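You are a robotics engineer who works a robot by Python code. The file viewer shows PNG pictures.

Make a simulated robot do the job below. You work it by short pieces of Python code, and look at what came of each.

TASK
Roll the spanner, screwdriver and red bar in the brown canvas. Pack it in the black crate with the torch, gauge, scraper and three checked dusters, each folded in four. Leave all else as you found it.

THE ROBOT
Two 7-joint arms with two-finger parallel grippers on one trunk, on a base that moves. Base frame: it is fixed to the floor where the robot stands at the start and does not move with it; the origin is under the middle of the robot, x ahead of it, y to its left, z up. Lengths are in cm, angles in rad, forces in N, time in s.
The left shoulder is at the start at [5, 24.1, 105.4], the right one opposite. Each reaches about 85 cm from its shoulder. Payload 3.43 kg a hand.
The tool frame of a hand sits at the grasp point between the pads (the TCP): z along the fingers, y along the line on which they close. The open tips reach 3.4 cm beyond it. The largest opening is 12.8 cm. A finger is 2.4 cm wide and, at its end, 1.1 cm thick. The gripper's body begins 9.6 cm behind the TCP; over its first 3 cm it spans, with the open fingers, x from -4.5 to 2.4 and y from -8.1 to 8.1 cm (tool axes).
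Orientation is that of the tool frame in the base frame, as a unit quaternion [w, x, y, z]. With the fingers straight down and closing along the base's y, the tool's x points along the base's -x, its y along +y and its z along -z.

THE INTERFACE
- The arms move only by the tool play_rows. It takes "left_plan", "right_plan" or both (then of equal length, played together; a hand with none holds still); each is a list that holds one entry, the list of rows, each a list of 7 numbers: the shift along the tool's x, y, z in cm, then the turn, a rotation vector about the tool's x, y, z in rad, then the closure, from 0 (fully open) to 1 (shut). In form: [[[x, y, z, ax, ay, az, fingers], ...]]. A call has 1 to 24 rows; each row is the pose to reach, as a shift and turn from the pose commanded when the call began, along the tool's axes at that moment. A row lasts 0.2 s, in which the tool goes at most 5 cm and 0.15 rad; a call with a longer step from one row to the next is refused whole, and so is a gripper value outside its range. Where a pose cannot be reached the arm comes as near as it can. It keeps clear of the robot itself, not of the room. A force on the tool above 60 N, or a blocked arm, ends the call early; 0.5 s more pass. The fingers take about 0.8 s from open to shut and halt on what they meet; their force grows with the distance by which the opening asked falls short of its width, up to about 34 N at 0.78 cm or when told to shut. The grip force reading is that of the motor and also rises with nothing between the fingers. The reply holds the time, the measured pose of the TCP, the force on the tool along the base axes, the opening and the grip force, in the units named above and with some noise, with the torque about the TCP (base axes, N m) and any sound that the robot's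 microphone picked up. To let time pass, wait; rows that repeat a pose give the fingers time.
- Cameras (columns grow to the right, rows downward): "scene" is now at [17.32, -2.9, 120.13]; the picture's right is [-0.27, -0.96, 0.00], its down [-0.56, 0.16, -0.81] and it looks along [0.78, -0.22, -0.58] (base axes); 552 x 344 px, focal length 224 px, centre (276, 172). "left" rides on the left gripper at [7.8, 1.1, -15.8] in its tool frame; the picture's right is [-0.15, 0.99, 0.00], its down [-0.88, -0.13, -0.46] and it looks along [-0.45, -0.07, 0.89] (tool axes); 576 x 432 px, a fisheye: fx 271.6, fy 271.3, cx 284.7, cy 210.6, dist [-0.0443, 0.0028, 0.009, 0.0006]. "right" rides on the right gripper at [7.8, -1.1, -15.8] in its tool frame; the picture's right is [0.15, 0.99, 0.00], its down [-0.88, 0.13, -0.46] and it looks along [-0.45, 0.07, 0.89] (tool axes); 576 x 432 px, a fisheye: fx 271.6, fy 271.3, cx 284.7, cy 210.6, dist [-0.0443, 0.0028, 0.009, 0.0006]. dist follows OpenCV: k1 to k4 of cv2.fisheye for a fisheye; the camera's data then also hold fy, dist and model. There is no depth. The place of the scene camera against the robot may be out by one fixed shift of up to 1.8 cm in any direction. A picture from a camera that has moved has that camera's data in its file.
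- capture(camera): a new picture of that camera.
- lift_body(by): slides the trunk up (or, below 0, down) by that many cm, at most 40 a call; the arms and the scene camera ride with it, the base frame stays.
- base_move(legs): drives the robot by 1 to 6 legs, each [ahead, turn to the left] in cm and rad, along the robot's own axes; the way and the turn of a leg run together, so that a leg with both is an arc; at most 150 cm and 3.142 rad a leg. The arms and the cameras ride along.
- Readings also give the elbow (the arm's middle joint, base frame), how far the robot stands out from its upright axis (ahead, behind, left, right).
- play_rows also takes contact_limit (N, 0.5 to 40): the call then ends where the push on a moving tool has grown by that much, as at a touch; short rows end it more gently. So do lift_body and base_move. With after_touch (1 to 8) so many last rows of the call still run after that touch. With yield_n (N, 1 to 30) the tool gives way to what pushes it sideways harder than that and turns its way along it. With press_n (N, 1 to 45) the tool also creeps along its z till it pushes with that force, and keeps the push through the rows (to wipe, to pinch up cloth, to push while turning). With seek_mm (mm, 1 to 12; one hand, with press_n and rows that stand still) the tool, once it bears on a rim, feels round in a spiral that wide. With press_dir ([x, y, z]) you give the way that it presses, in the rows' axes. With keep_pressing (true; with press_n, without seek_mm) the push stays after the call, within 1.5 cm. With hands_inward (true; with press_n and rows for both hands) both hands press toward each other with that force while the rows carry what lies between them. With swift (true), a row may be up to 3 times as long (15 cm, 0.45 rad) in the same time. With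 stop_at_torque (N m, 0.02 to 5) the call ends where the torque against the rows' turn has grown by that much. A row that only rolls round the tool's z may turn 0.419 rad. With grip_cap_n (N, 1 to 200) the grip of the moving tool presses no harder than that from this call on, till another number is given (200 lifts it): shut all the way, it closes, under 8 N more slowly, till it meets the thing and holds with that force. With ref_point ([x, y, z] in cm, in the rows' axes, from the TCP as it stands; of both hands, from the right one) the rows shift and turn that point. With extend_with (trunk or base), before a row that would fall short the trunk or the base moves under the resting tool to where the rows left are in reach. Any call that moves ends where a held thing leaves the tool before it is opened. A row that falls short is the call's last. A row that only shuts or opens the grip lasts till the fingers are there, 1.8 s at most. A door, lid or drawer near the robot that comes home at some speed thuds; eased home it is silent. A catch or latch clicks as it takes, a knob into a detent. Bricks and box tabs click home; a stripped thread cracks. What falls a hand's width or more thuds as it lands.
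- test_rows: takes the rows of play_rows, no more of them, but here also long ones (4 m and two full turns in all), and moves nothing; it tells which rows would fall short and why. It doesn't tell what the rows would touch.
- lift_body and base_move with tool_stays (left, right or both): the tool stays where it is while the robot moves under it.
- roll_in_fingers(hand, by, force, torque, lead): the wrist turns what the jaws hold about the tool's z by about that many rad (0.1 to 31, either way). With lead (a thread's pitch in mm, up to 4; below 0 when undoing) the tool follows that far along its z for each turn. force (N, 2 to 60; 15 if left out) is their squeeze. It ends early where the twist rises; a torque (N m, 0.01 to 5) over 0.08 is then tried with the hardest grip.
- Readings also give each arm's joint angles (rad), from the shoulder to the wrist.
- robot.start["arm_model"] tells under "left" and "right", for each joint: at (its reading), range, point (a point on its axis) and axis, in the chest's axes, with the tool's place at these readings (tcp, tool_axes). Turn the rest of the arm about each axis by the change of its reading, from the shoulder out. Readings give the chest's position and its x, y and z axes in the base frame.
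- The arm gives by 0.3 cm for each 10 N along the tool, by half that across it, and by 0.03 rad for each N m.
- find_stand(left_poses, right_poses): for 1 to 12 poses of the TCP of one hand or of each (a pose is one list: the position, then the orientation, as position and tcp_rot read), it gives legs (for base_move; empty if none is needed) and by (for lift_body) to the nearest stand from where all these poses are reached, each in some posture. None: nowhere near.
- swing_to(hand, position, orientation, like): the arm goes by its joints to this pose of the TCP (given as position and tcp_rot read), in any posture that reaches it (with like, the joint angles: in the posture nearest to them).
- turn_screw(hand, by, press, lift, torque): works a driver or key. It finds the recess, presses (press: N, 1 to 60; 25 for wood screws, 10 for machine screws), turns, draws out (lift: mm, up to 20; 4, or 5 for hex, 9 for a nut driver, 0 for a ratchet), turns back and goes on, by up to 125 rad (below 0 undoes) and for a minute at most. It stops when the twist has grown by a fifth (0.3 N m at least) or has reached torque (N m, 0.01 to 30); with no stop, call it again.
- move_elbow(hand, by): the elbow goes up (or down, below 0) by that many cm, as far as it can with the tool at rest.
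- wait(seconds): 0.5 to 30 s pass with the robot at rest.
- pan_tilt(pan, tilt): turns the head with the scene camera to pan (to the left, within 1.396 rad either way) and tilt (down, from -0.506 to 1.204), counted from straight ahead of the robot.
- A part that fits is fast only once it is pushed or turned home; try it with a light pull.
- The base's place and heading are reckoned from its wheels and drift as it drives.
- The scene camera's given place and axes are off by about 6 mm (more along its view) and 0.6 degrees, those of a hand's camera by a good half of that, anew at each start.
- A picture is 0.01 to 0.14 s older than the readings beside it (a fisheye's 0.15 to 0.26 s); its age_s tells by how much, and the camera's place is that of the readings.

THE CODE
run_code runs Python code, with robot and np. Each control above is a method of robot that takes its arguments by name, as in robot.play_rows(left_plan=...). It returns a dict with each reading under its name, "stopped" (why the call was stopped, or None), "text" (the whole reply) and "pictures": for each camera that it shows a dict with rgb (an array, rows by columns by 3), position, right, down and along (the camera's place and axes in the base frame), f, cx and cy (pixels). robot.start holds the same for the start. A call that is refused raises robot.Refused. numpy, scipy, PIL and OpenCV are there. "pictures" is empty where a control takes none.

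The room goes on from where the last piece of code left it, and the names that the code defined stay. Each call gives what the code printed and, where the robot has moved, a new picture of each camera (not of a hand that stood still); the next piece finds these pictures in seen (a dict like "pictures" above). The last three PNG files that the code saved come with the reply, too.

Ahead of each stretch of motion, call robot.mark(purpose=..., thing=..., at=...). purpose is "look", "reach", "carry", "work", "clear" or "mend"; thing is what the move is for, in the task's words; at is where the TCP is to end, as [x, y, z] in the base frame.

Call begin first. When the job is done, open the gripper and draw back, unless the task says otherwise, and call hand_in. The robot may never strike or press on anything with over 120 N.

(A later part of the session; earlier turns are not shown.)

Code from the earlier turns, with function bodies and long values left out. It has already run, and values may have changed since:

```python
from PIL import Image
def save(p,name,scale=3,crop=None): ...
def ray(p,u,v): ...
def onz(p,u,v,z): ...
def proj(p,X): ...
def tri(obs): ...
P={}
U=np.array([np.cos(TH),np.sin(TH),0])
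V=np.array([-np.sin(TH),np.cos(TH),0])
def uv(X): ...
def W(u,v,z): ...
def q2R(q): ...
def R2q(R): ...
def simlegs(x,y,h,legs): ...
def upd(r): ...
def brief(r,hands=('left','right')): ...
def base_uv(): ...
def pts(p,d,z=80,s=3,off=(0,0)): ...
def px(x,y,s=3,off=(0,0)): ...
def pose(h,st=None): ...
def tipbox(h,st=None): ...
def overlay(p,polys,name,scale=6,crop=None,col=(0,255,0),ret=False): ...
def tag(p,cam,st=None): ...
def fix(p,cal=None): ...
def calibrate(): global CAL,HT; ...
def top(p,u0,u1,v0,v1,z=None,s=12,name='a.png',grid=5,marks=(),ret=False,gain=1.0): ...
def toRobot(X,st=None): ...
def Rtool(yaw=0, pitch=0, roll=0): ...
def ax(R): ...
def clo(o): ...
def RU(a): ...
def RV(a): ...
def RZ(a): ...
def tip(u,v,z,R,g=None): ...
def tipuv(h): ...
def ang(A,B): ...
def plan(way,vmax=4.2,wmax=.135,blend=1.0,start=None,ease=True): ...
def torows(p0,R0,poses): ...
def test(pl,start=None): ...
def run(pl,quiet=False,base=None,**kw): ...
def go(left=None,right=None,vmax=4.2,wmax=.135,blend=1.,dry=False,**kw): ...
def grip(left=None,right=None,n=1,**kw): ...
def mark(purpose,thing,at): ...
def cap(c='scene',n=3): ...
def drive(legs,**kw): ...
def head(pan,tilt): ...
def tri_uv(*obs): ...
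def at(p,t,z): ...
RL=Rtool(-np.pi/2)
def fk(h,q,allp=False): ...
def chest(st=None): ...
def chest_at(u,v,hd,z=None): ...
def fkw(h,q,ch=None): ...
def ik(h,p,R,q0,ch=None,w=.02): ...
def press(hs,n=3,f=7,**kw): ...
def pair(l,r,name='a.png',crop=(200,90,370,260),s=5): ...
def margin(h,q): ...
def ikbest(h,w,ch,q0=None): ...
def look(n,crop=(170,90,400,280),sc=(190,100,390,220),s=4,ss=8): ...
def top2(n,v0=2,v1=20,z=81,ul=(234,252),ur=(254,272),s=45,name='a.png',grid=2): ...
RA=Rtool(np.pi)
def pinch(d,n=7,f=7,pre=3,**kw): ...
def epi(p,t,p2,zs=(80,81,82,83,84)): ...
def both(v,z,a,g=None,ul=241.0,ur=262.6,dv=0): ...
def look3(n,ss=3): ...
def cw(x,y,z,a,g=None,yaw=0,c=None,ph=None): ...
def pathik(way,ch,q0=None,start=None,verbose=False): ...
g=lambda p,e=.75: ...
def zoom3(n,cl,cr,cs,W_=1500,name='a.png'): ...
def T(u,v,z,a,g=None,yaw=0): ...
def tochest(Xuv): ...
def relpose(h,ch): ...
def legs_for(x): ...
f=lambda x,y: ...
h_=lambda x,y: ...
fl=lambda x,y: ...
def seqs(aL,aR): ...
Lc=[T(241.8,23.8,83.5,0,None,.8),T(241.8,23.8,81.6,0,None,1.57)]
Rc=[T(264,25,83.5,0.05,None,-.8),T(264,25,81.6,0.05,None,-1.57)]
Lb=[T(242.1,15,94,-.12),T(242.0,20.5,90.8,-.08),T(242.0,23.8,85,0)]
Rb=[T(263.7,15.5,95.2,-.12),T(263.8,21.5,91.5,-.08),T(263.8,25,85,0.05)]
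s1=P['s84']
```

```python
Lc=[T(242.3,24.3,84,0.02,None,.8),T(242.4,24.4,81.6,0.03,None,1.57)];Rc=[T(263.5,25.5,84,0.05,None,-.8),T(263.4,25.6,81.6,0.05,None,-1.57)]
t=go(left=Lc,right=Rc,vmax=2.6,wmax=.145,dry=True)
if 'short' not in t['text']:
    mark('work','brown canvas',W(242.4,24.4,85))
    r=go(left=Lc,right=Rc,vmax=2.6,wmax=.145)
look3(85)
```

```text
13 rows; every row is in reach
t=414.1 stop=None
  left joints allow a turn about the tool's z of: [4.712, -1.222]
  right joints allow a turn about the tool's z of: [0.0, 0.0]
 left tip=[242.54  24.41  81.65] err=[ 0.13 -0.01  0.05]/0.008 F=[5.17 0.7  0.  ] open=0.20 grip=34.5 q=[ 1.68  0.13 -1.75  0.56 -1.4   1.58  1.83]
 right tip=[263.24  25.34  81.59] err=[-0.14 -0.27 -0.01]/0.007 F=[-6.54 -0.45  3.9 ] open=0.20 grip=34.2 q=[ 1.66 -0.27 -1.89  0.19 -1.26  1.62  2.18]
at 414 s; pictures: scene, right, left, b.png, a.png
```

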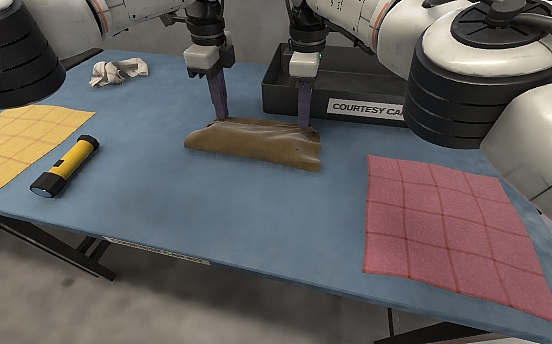

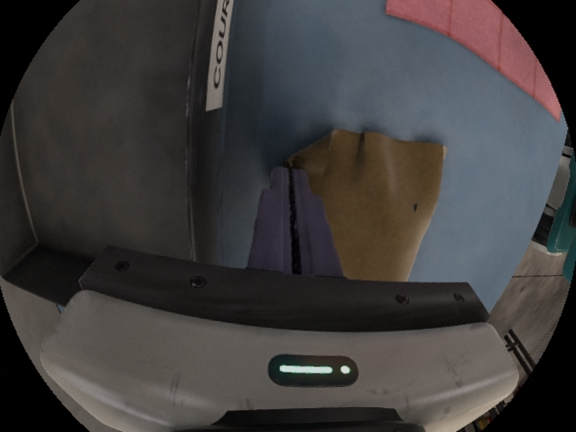

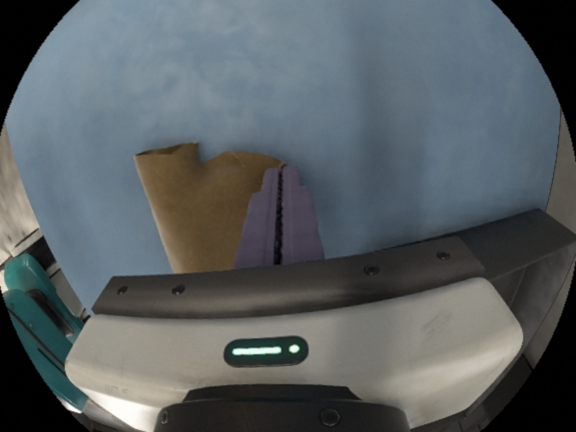

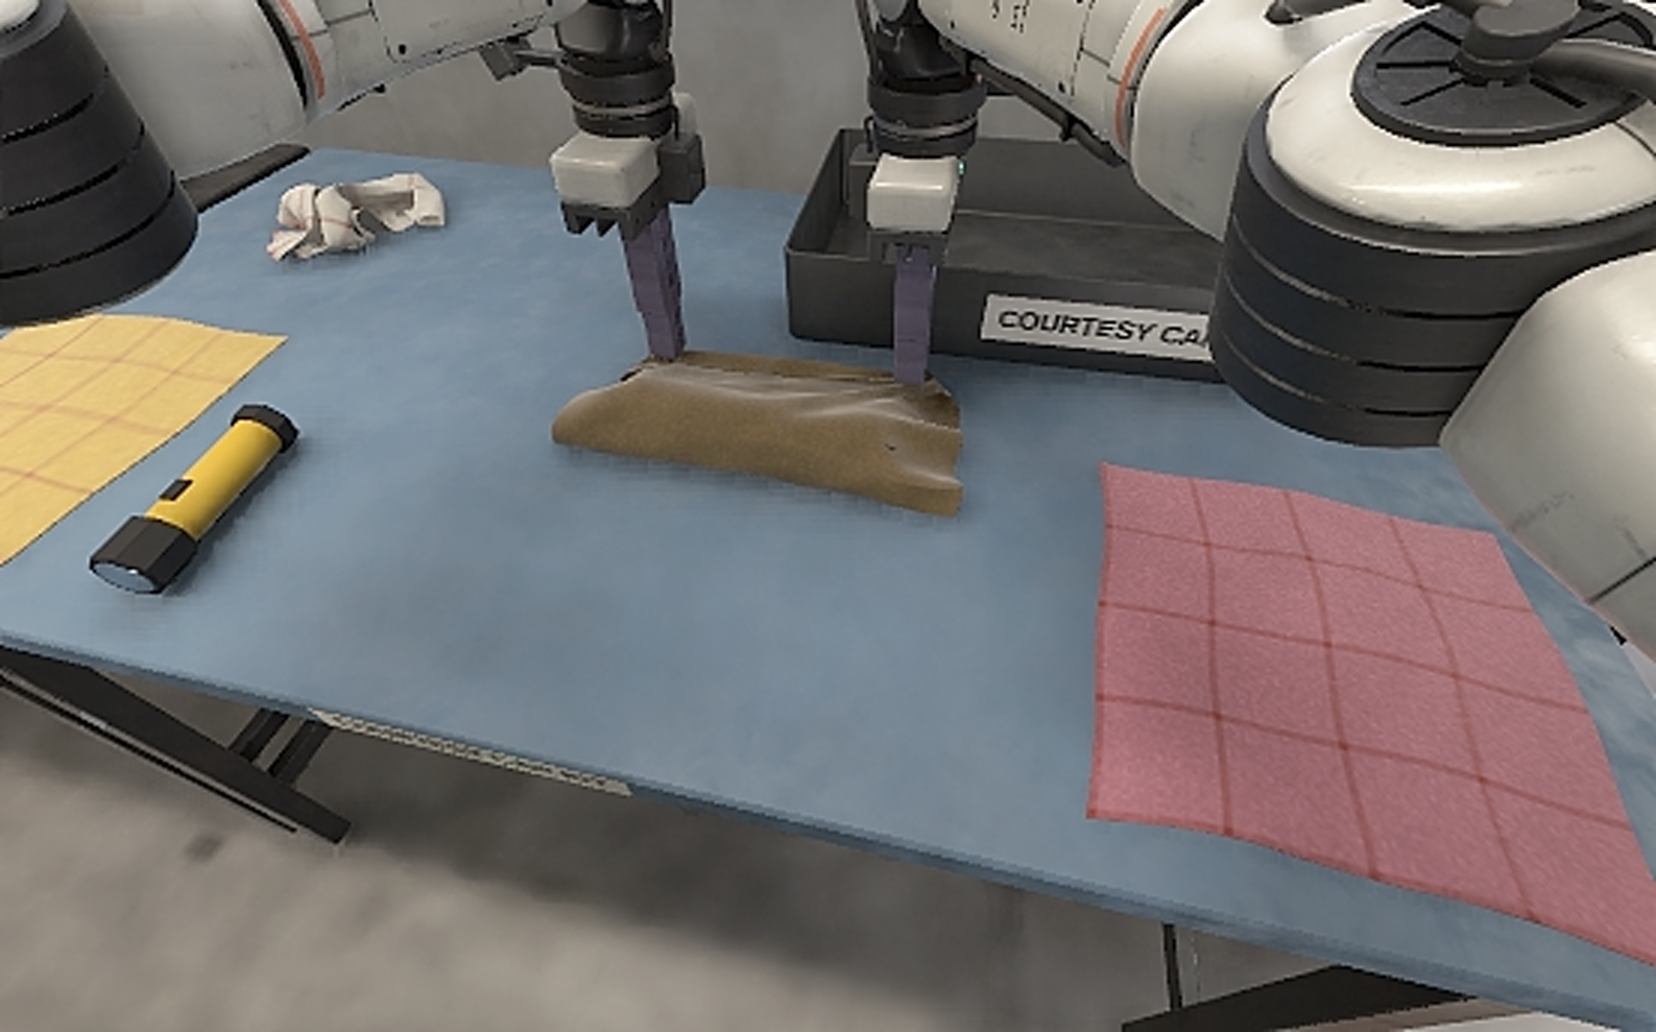

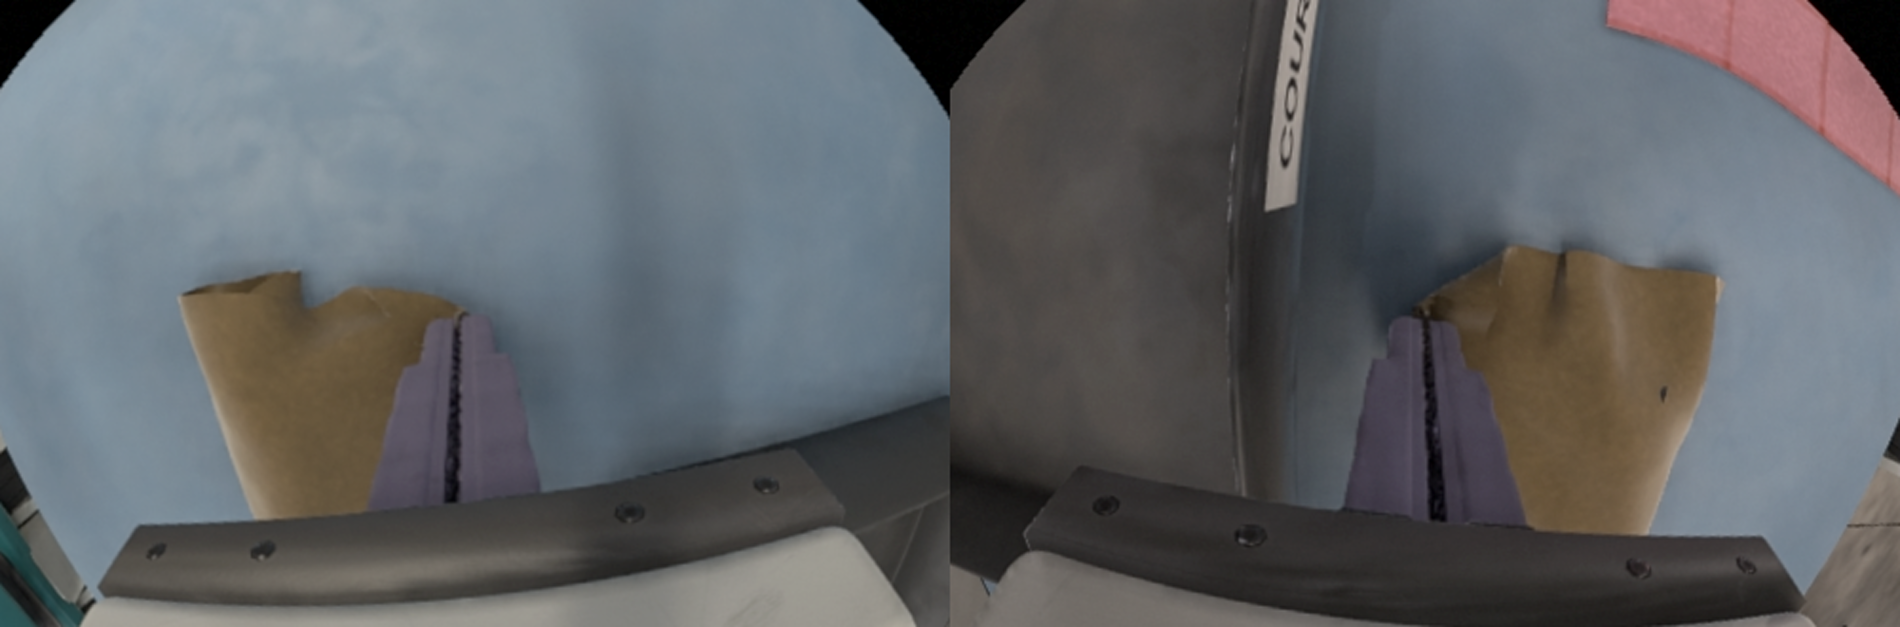

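```python
Lc=[T(242.4,26.3,81.8,0.12,None,1.57),T(242.4,27,86,0.12,None,1.57),T(242,22,93,0.05,None,1.3)];Rc=[T(263.3,27.2,81.8,0.15,None,-1.57),T(263.3,27.6,86,0.15,None,-1.57),T(264,22,93,0.05,None,-1.1)]
def TT(u,v,z,a,g=None,yaw=0): return tip(u,v,z,RU(a)@RZ(yaw)@RA,g)
Lc=[TT(242.4,26.3,81.8,0.12,None,1.57),TT(242.4,27,86,0.12,None,1.57),TT(242,22,93,0.05,None,1.3)];Rc=[TT(263.3,27.2,81.8,0.15,None,-1.57),TT(263.3,27.6,86,0.15,None,-1.57),TT(264,22,93,0.05,None,-1.1)]
t=go(left=Lc,right=Rc,vmax=2.6,dry=True)
for h in('left','right'): print(np.round(pose(h)[1][:,2]@U,2),np.round(pose(h)[1][:,2]@V,2))
```

```text
8 rows; every row is in reach
-0.03 0.01
0.04 0.0
at 414 s; pictures: scene
```

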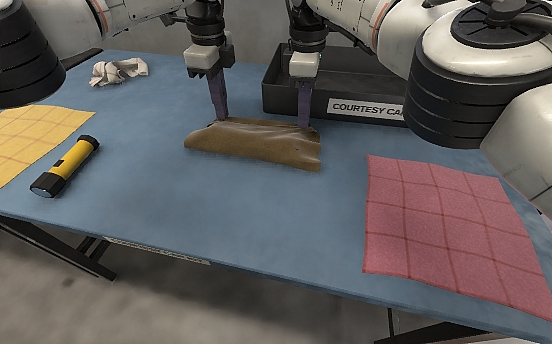

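```python
mark('clear','brown canvas',W(242,22,96.4))
r=grip(left=clo(2.4),right=clo(2.4))
Lc=[TT(242.4,26.1,81.9,0.1,None,1.57),TT(242.4,26.6,86,0.12,None,1.57),TT(241,21,95,0.05,None,1.0)];Rc=[TT(263.3,26.9,81.9,0.13,None,-1.57),TT(263.3,27.0,86,0.15,None,-1.57),TT(263,20,95,0.05,None,-.7)]
r=go(left=Lc,right=Rc,vmax=2.8,wmax=.145)
look3(86)
```

```text
t=415.8 stop=None
  left_mean force: [2.68, -0.74, 0.27]
  right_mean force: [-4.52, 0.71, 3.79]
  left joints allow a turn about the tool's z of: [4.712, -1.222]
  right joints allow a turn about the tool's z of: [0.873, 0.0]
 left tip=[242.61  24.4   81.64] err=[ 0.05 -0.   -0.01]/0.007 F=[ 1.9   0.05 -0.1 ] open=2.40 grip=0.0 q=[ 1.68  0.13 -1.75  0.56 -1.4   1.58  1.83]
 right tip=[263.25  25.35  81.57] err=[ 0.02  0.03 -0.02]/0.008 F=[-3.21 -0.52  4.3 ] open=2.40 grip=0.0 q=[ 1.66 -0.26 -1.88  0.2  -1.26  1.62  2.19]
t=418.3 stop=None
  left joints allow a turn about the tool's z of: [4.363, -1.571]
  right joints allow a turn about the tool's z of: [1.396, -4.538]
 left tip=[240.9   21.07  95.03] err=[-0.07  0.08  0.03]/0.015 F=[0.75 0.27 0.5 ] open=2.40 grip=0.0 q=[ 1.91  0.3  -1.67  0.8  -1.36  1.75  1.34]
 right tip=[263.12  20.21  95.05] err=[0.1  0.21 0.05]/0.015 F=[-2.25  0.04  2.  ] open=2.40 grip=0.1 q=[ 1.96  0.02 -1.74  0.82 -1.22  1.7   1.64]
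at 418 s; pictures: scene, right, left, b.png, a.png
```

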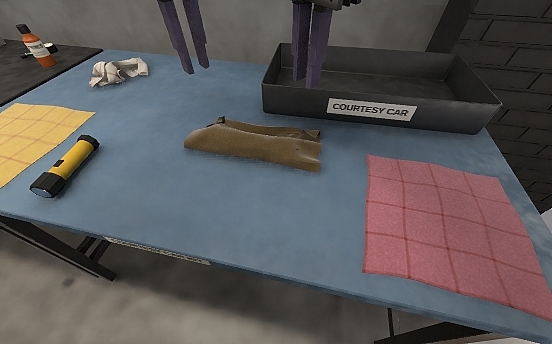

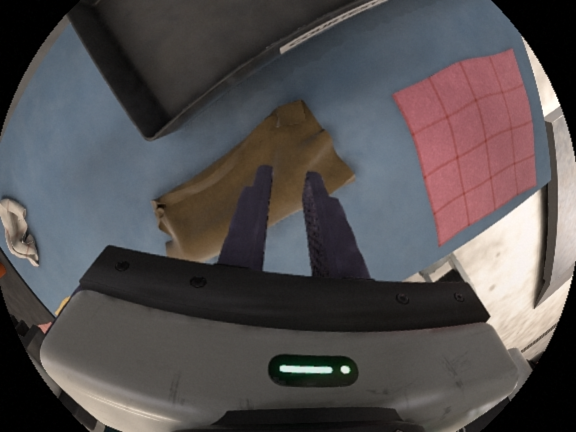

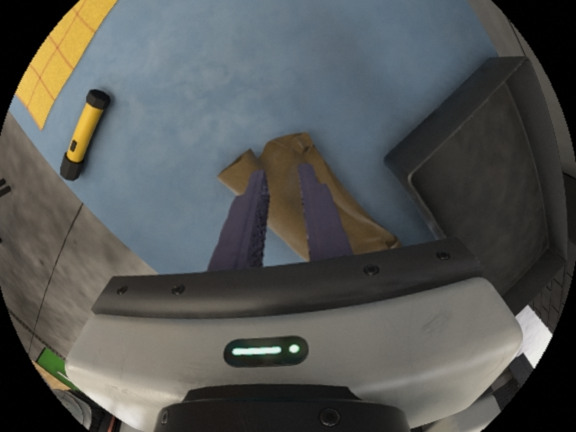

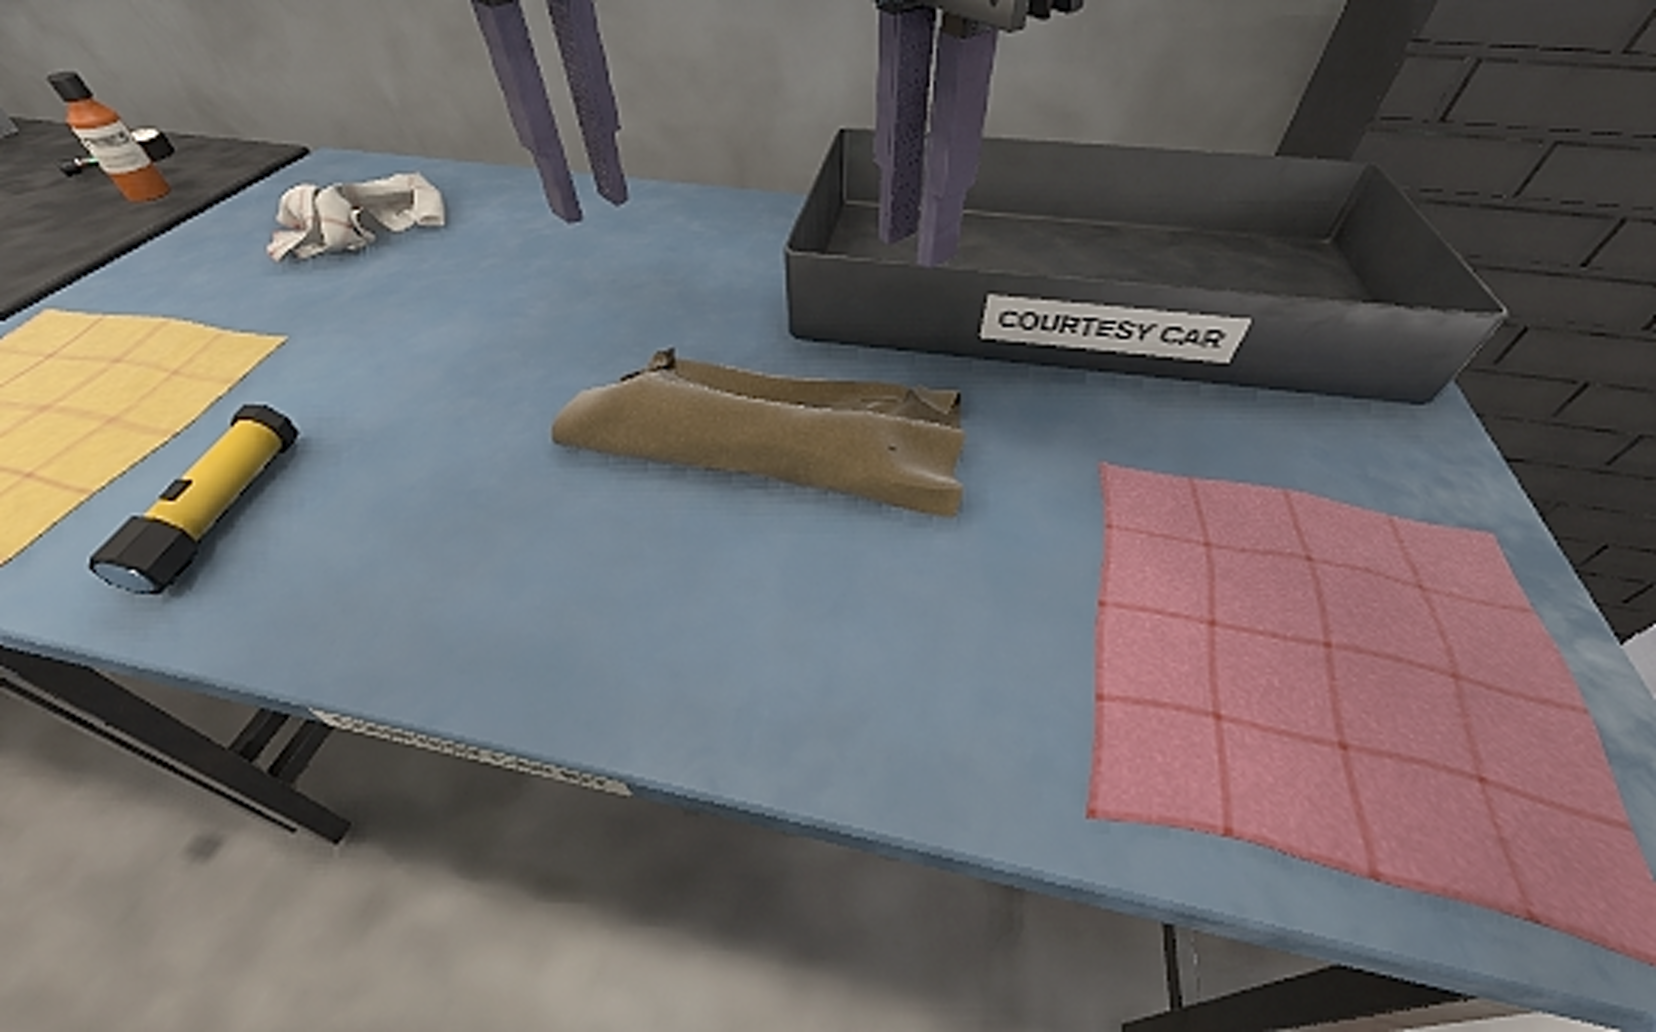

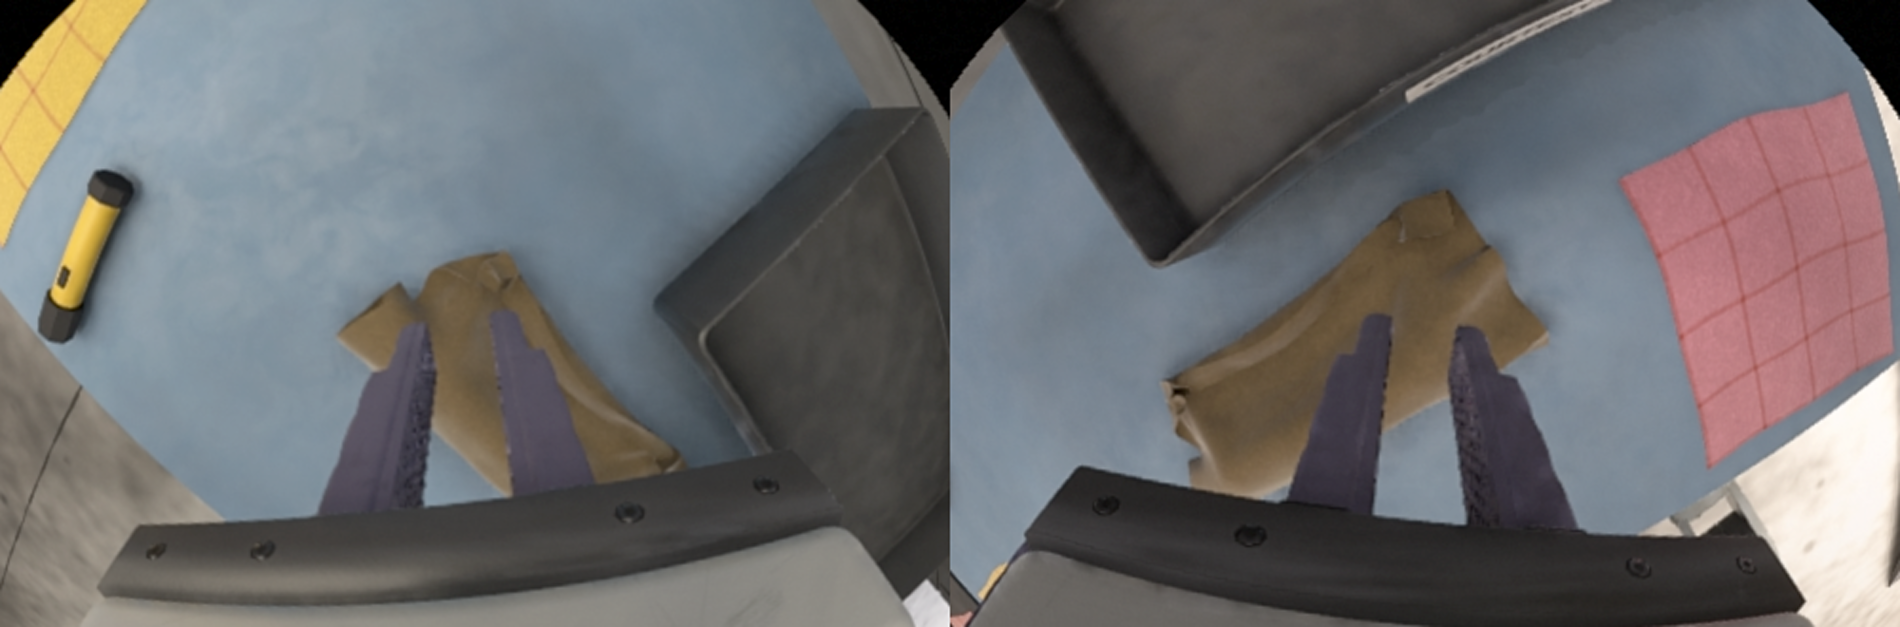

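```python
a=top(P['l86'],234,272,8,30,s=36,z=81,grid=2,ret=True,gain=1.5);b=top(P['r86'],234,272,8,30,s=36,z=81,grid=2,ret=True,gain=1.5)
Image.fromarray(np.vstack([a,b])).save('a.png')
save(g(P['s86'],.7),'b.png',9,(170,90,340,190))
```

```text
at 418 s; pictures: a.png, b.png
```

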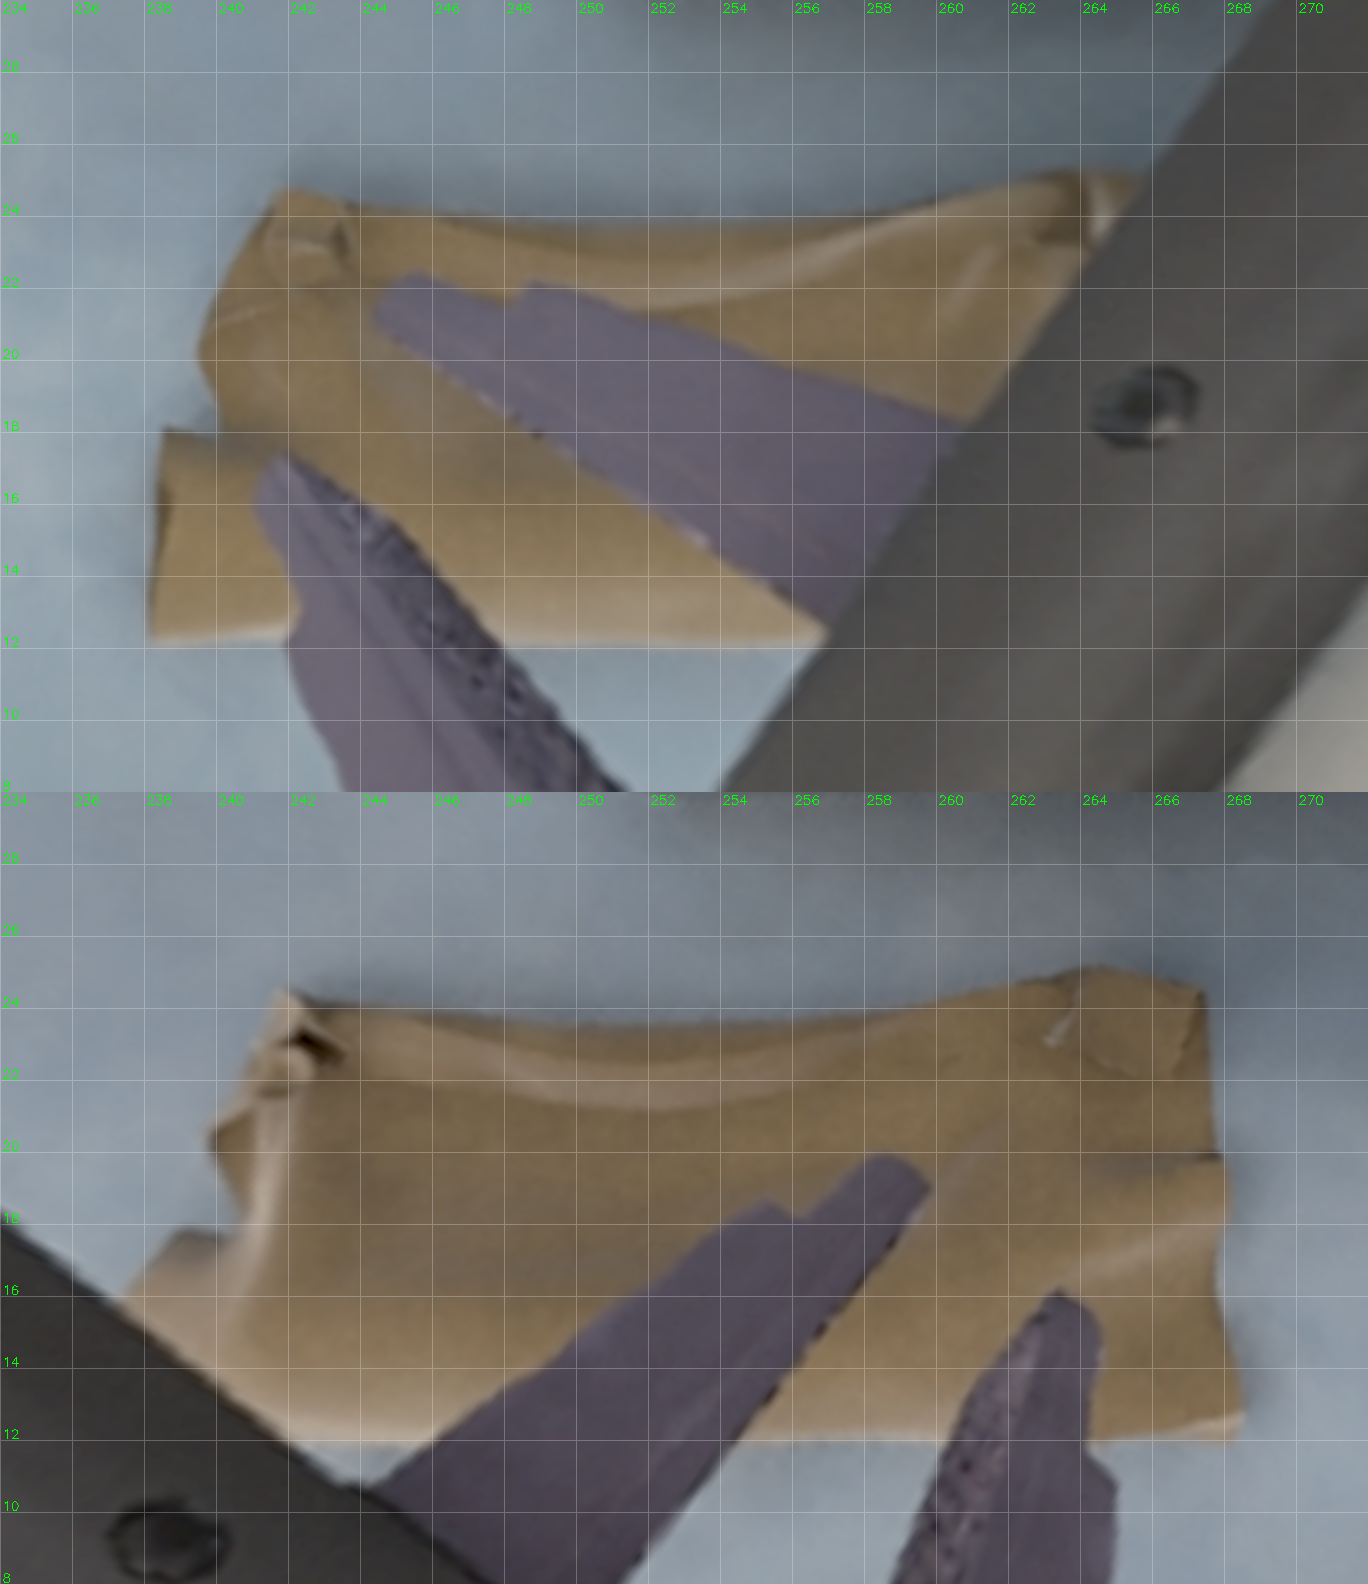

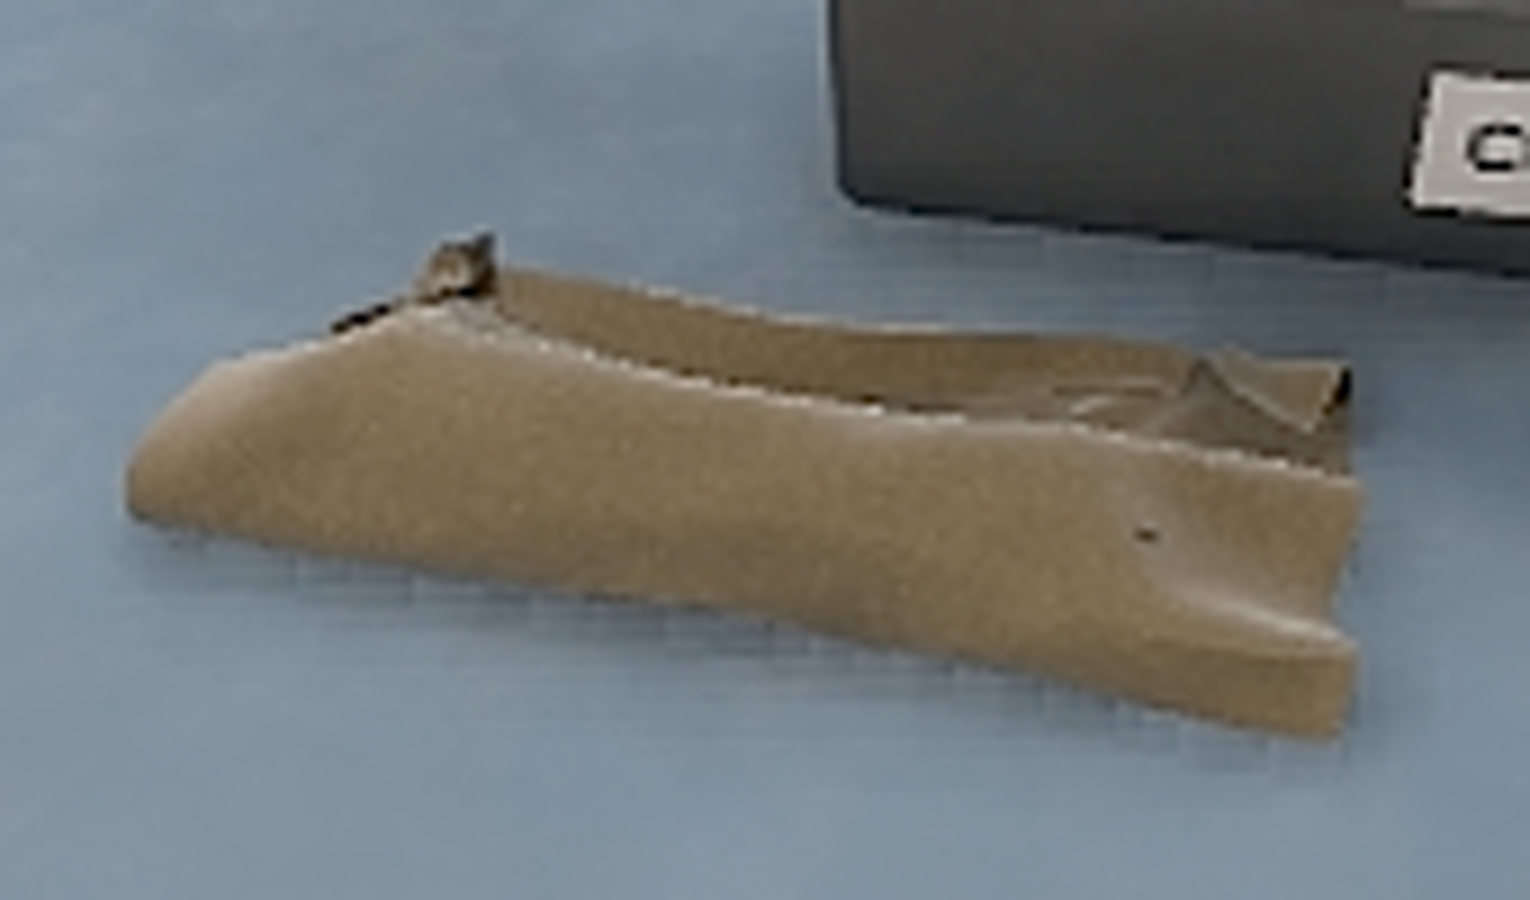

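```python
Lw=[TT(226,2,100,0.0,None,.5)];Rw=[TT(256,16.5,93,0.0,clo(9),.9),TT(253.3,15.1,87.5,0,clo(12.2),1.57)]
t=go(left=Lw,right=Rw,vmax=3.5,wmax=.145,dry=True)
if 'short' not in t['text']:
    mark('reach','rolled canvas',W(253.3,15.1,90.9))
    r=go(left=Lw,right=Rw,vmax=3.5,wmax=.145)
look3(87)
```

```text
Traceback (most recent call last):
  File "code144", line 3, in <module>
    t=go(left=Lw,right=Rw,vmax=3.5,wmax=.145,dry=True)
  File "code16", line 76, in go
    pl=plan(way,vmax,wmax,blend)
  File "code16", line 31, in plan
    k=K[h];Pp=np.stack([np.interp(ss,S,[a[0][j] for a in k]) for j in range(3)],1)
                        ~~~~~~~~~^^^^^^^^^^^^^^^^^^^^^^^^^^^
ValueError: fp and xp are not of the same length.
at 418 s; pictures: none, as the robot has not moved
```

```python
Lw=[TT(229,7,99,0.0,None,.6),TT(226,2,100,0.0,None,.5)];Rw=[TT(256,16.5,93,0.0,clo(9),.9),TT(253.3,15.1,87.5,0,clo(12.2),1.57)]
t=go(left=Lw,right=Rw,vmax=3.5,wmax=.145,dry=True)
if 'short' not in t['text']:
    mark('reach','rolled canvas',W(253.3,15.1,90.9))
    r=go(left=Lw,right=Rw,vmax=3.5,wmax=.145)
look3(87)
```

```text
18 rows; every row is in reach
t=422.6 stop=None
  left joints allow a turn about the tool's z of: [3.84, -2.094]
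  right joints allow a turn about the tool's z of: [3.491, -2.443]
 left tip=[225.92   1.95  99.98] err=[-0.08 -0.07 -0.02]/0.010 F=[0.92 1.29 1.7 ] open=2.40 grip=0.1 q=[ 2.24  1.   -1.8   1.52 -1.23  1.92  0.89]
 right tip=[253.32  15.16  87.41] err=[ 0.01  0.07 -0.09]/0.005 F=[-3.26 -0.11  3.2 ] open=12.28 grip=0.0 q=[ 1.78 -0.23 -1.64  0.69 -1.35  1.67 -0.48]
at 423 s; pictures: scene, right, left, b.png, a.png
```

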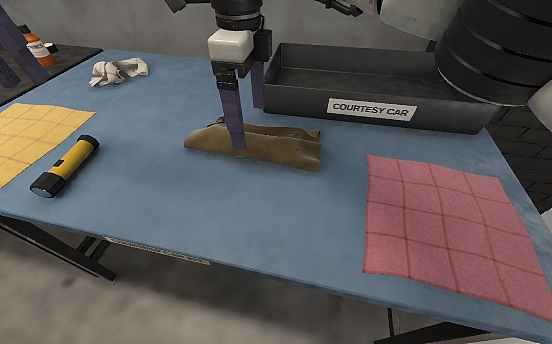

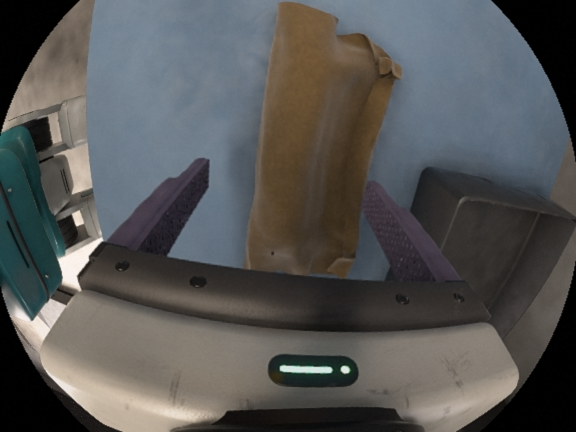

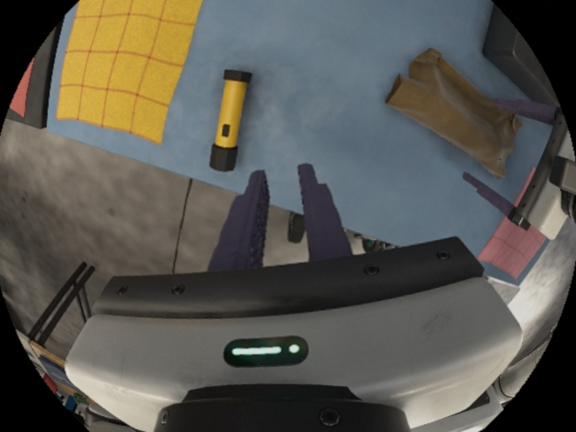

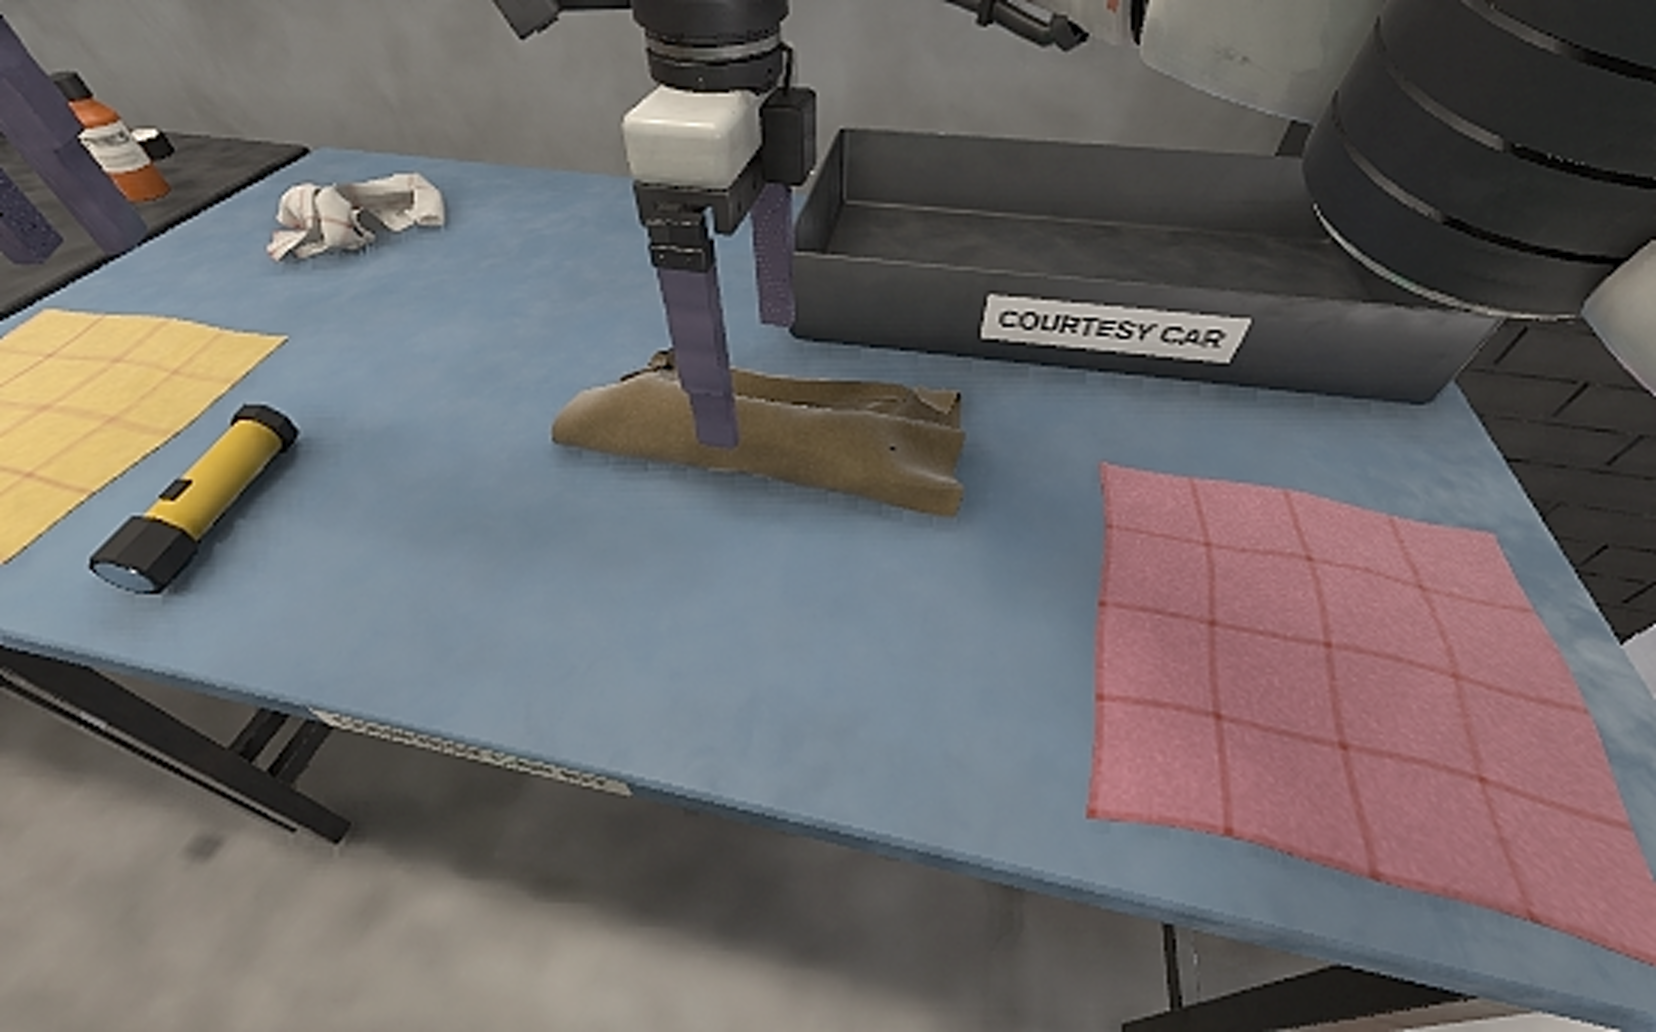

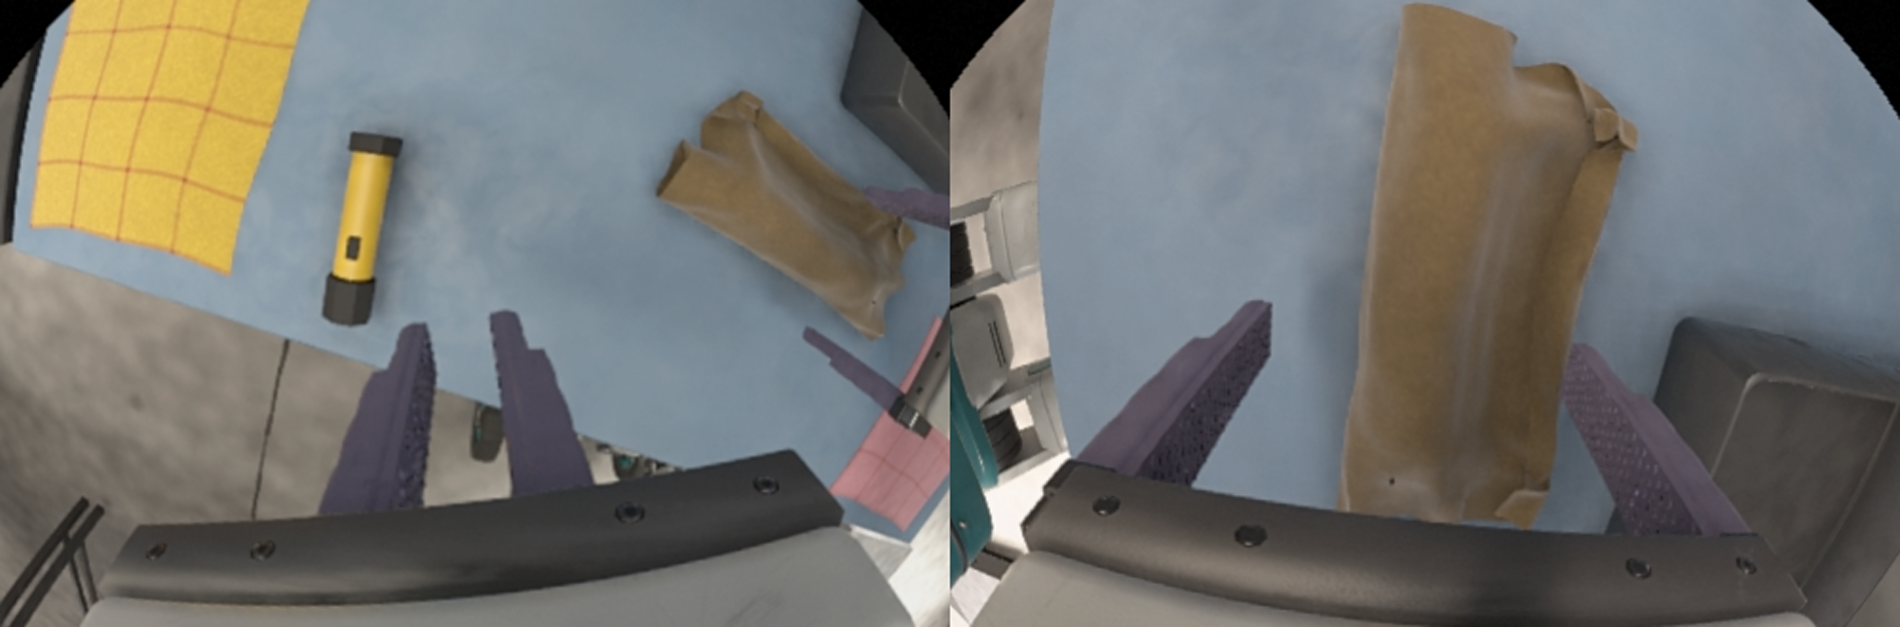

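```python
top(P['r87'],234,272,6,30,s=40,z=80.4,grid=2,gain=1.3,name='a.png')
# edge height of the tail
for zz in (80.5,81,81.5,82,82.5):
    print(zz,np.round(at(P['r87'],(40+(1577-950)/1.9,300/1.9),zz),2),np.round(at(P['s86'],px(840,330,9,(170,90)),zz),2))
```

```text
80.5 [252.06  23.45  80.5 ] [253.48  23.89  80.5 ]
81 [251.94  23.26  81.  ] [253.67  23.26  81.  ]
81.5 [251.82  23.08  81.5 ] [253.86  22.63  81.5 ]
82 [251.7   22.89  82.  ] [254.04  21.99  82.  ]
82.5 [251.58  22.71  82.5 ] [254.23  21.36  82.5 ]
at 423 s; pictures: a.png
```

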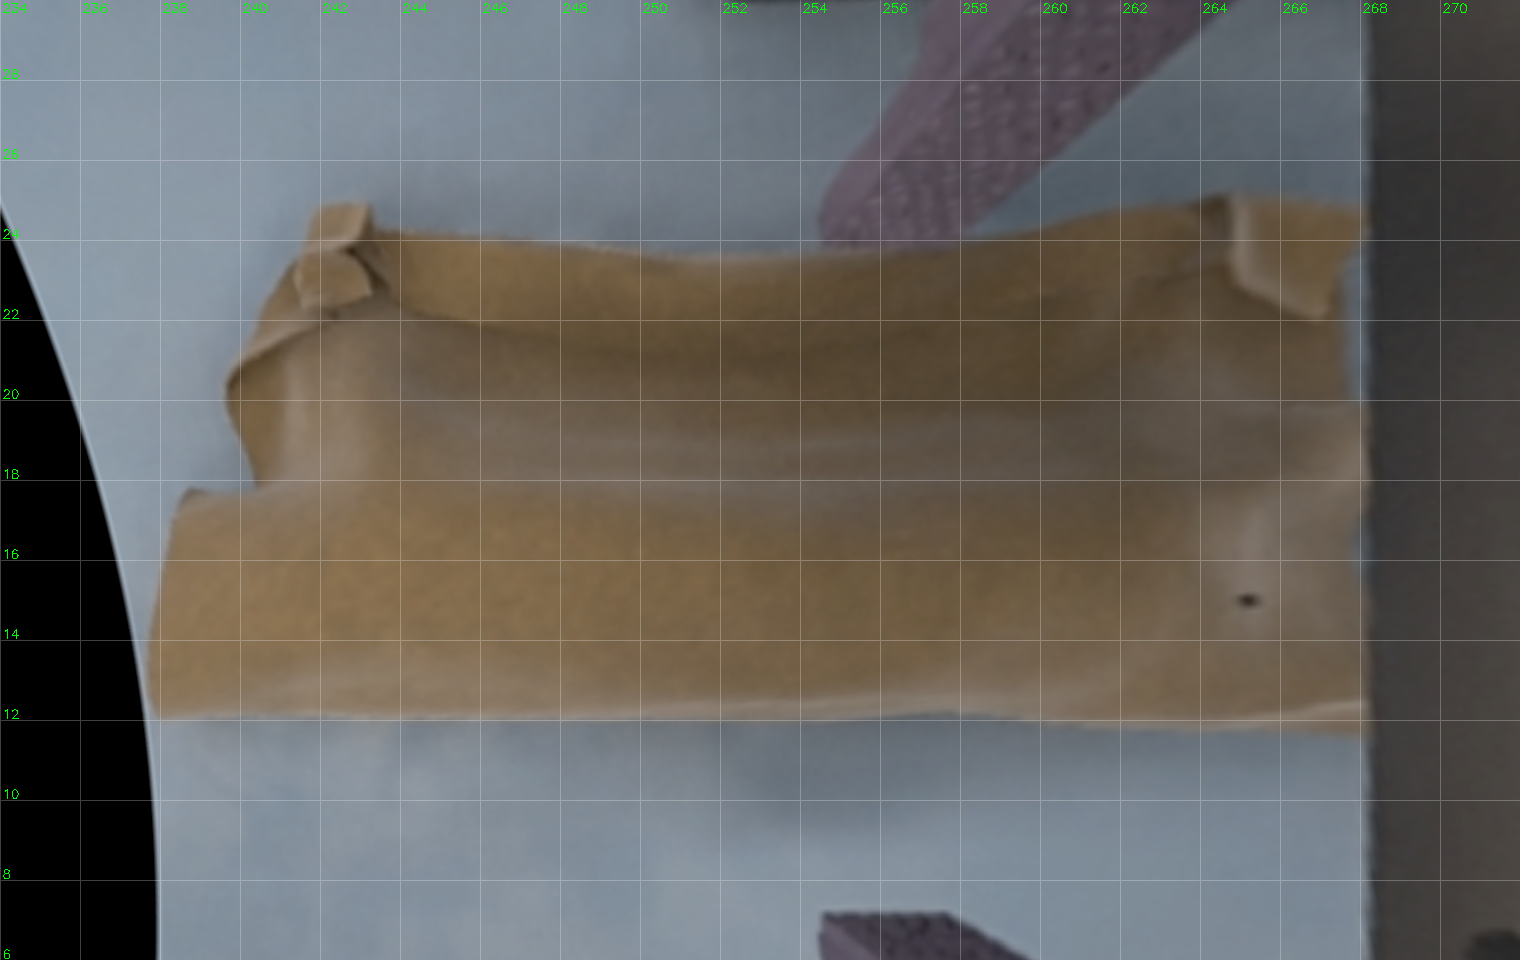

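```python
mark('reach','rolled canvas',W(253.3,15.0,83.9))
r=go(right=[TT(253.3,15.0,80.5,0,None,1.57)],vmax=2.0)
P['r88a']=cap('right')
r=grip(right=1.0,grip_cap_n=200)
look3(88)
```

```text
t=424.1 stop=None
  right joints allow a turn about the tool's z of: [3.491, -2.443]
 right tip=[253.25  15.    80.58] err=[-0.04  0.01  0.08]/0.005 F=[-0.76  0.04  2.2 ] open=12.28 grip=0.1 q=[ 1.67 -0.19 -1.69  0.79 -1.4   1.55 -0.44]
t=426.0 stop=None
  left_mean force: [1.44, 1.15, 1.45]
  right_mean force: [-0.7, 0.26, 2.07]
  right joints allow a turn about the tool's z of: [3.491, -2.443]
 right tip=[253.26  15.    80.59] err=[ 0.01 -0.01  0.01]/0.002 F=[-0.94 -0.34  1.9 ] open=4.40 grip=32.0 q=[ 1.67 -0.19 -1.69  0.8  -1.4   1.54 -0.43]
at 426 s; pictures: scene, right, b.png, a.png
```

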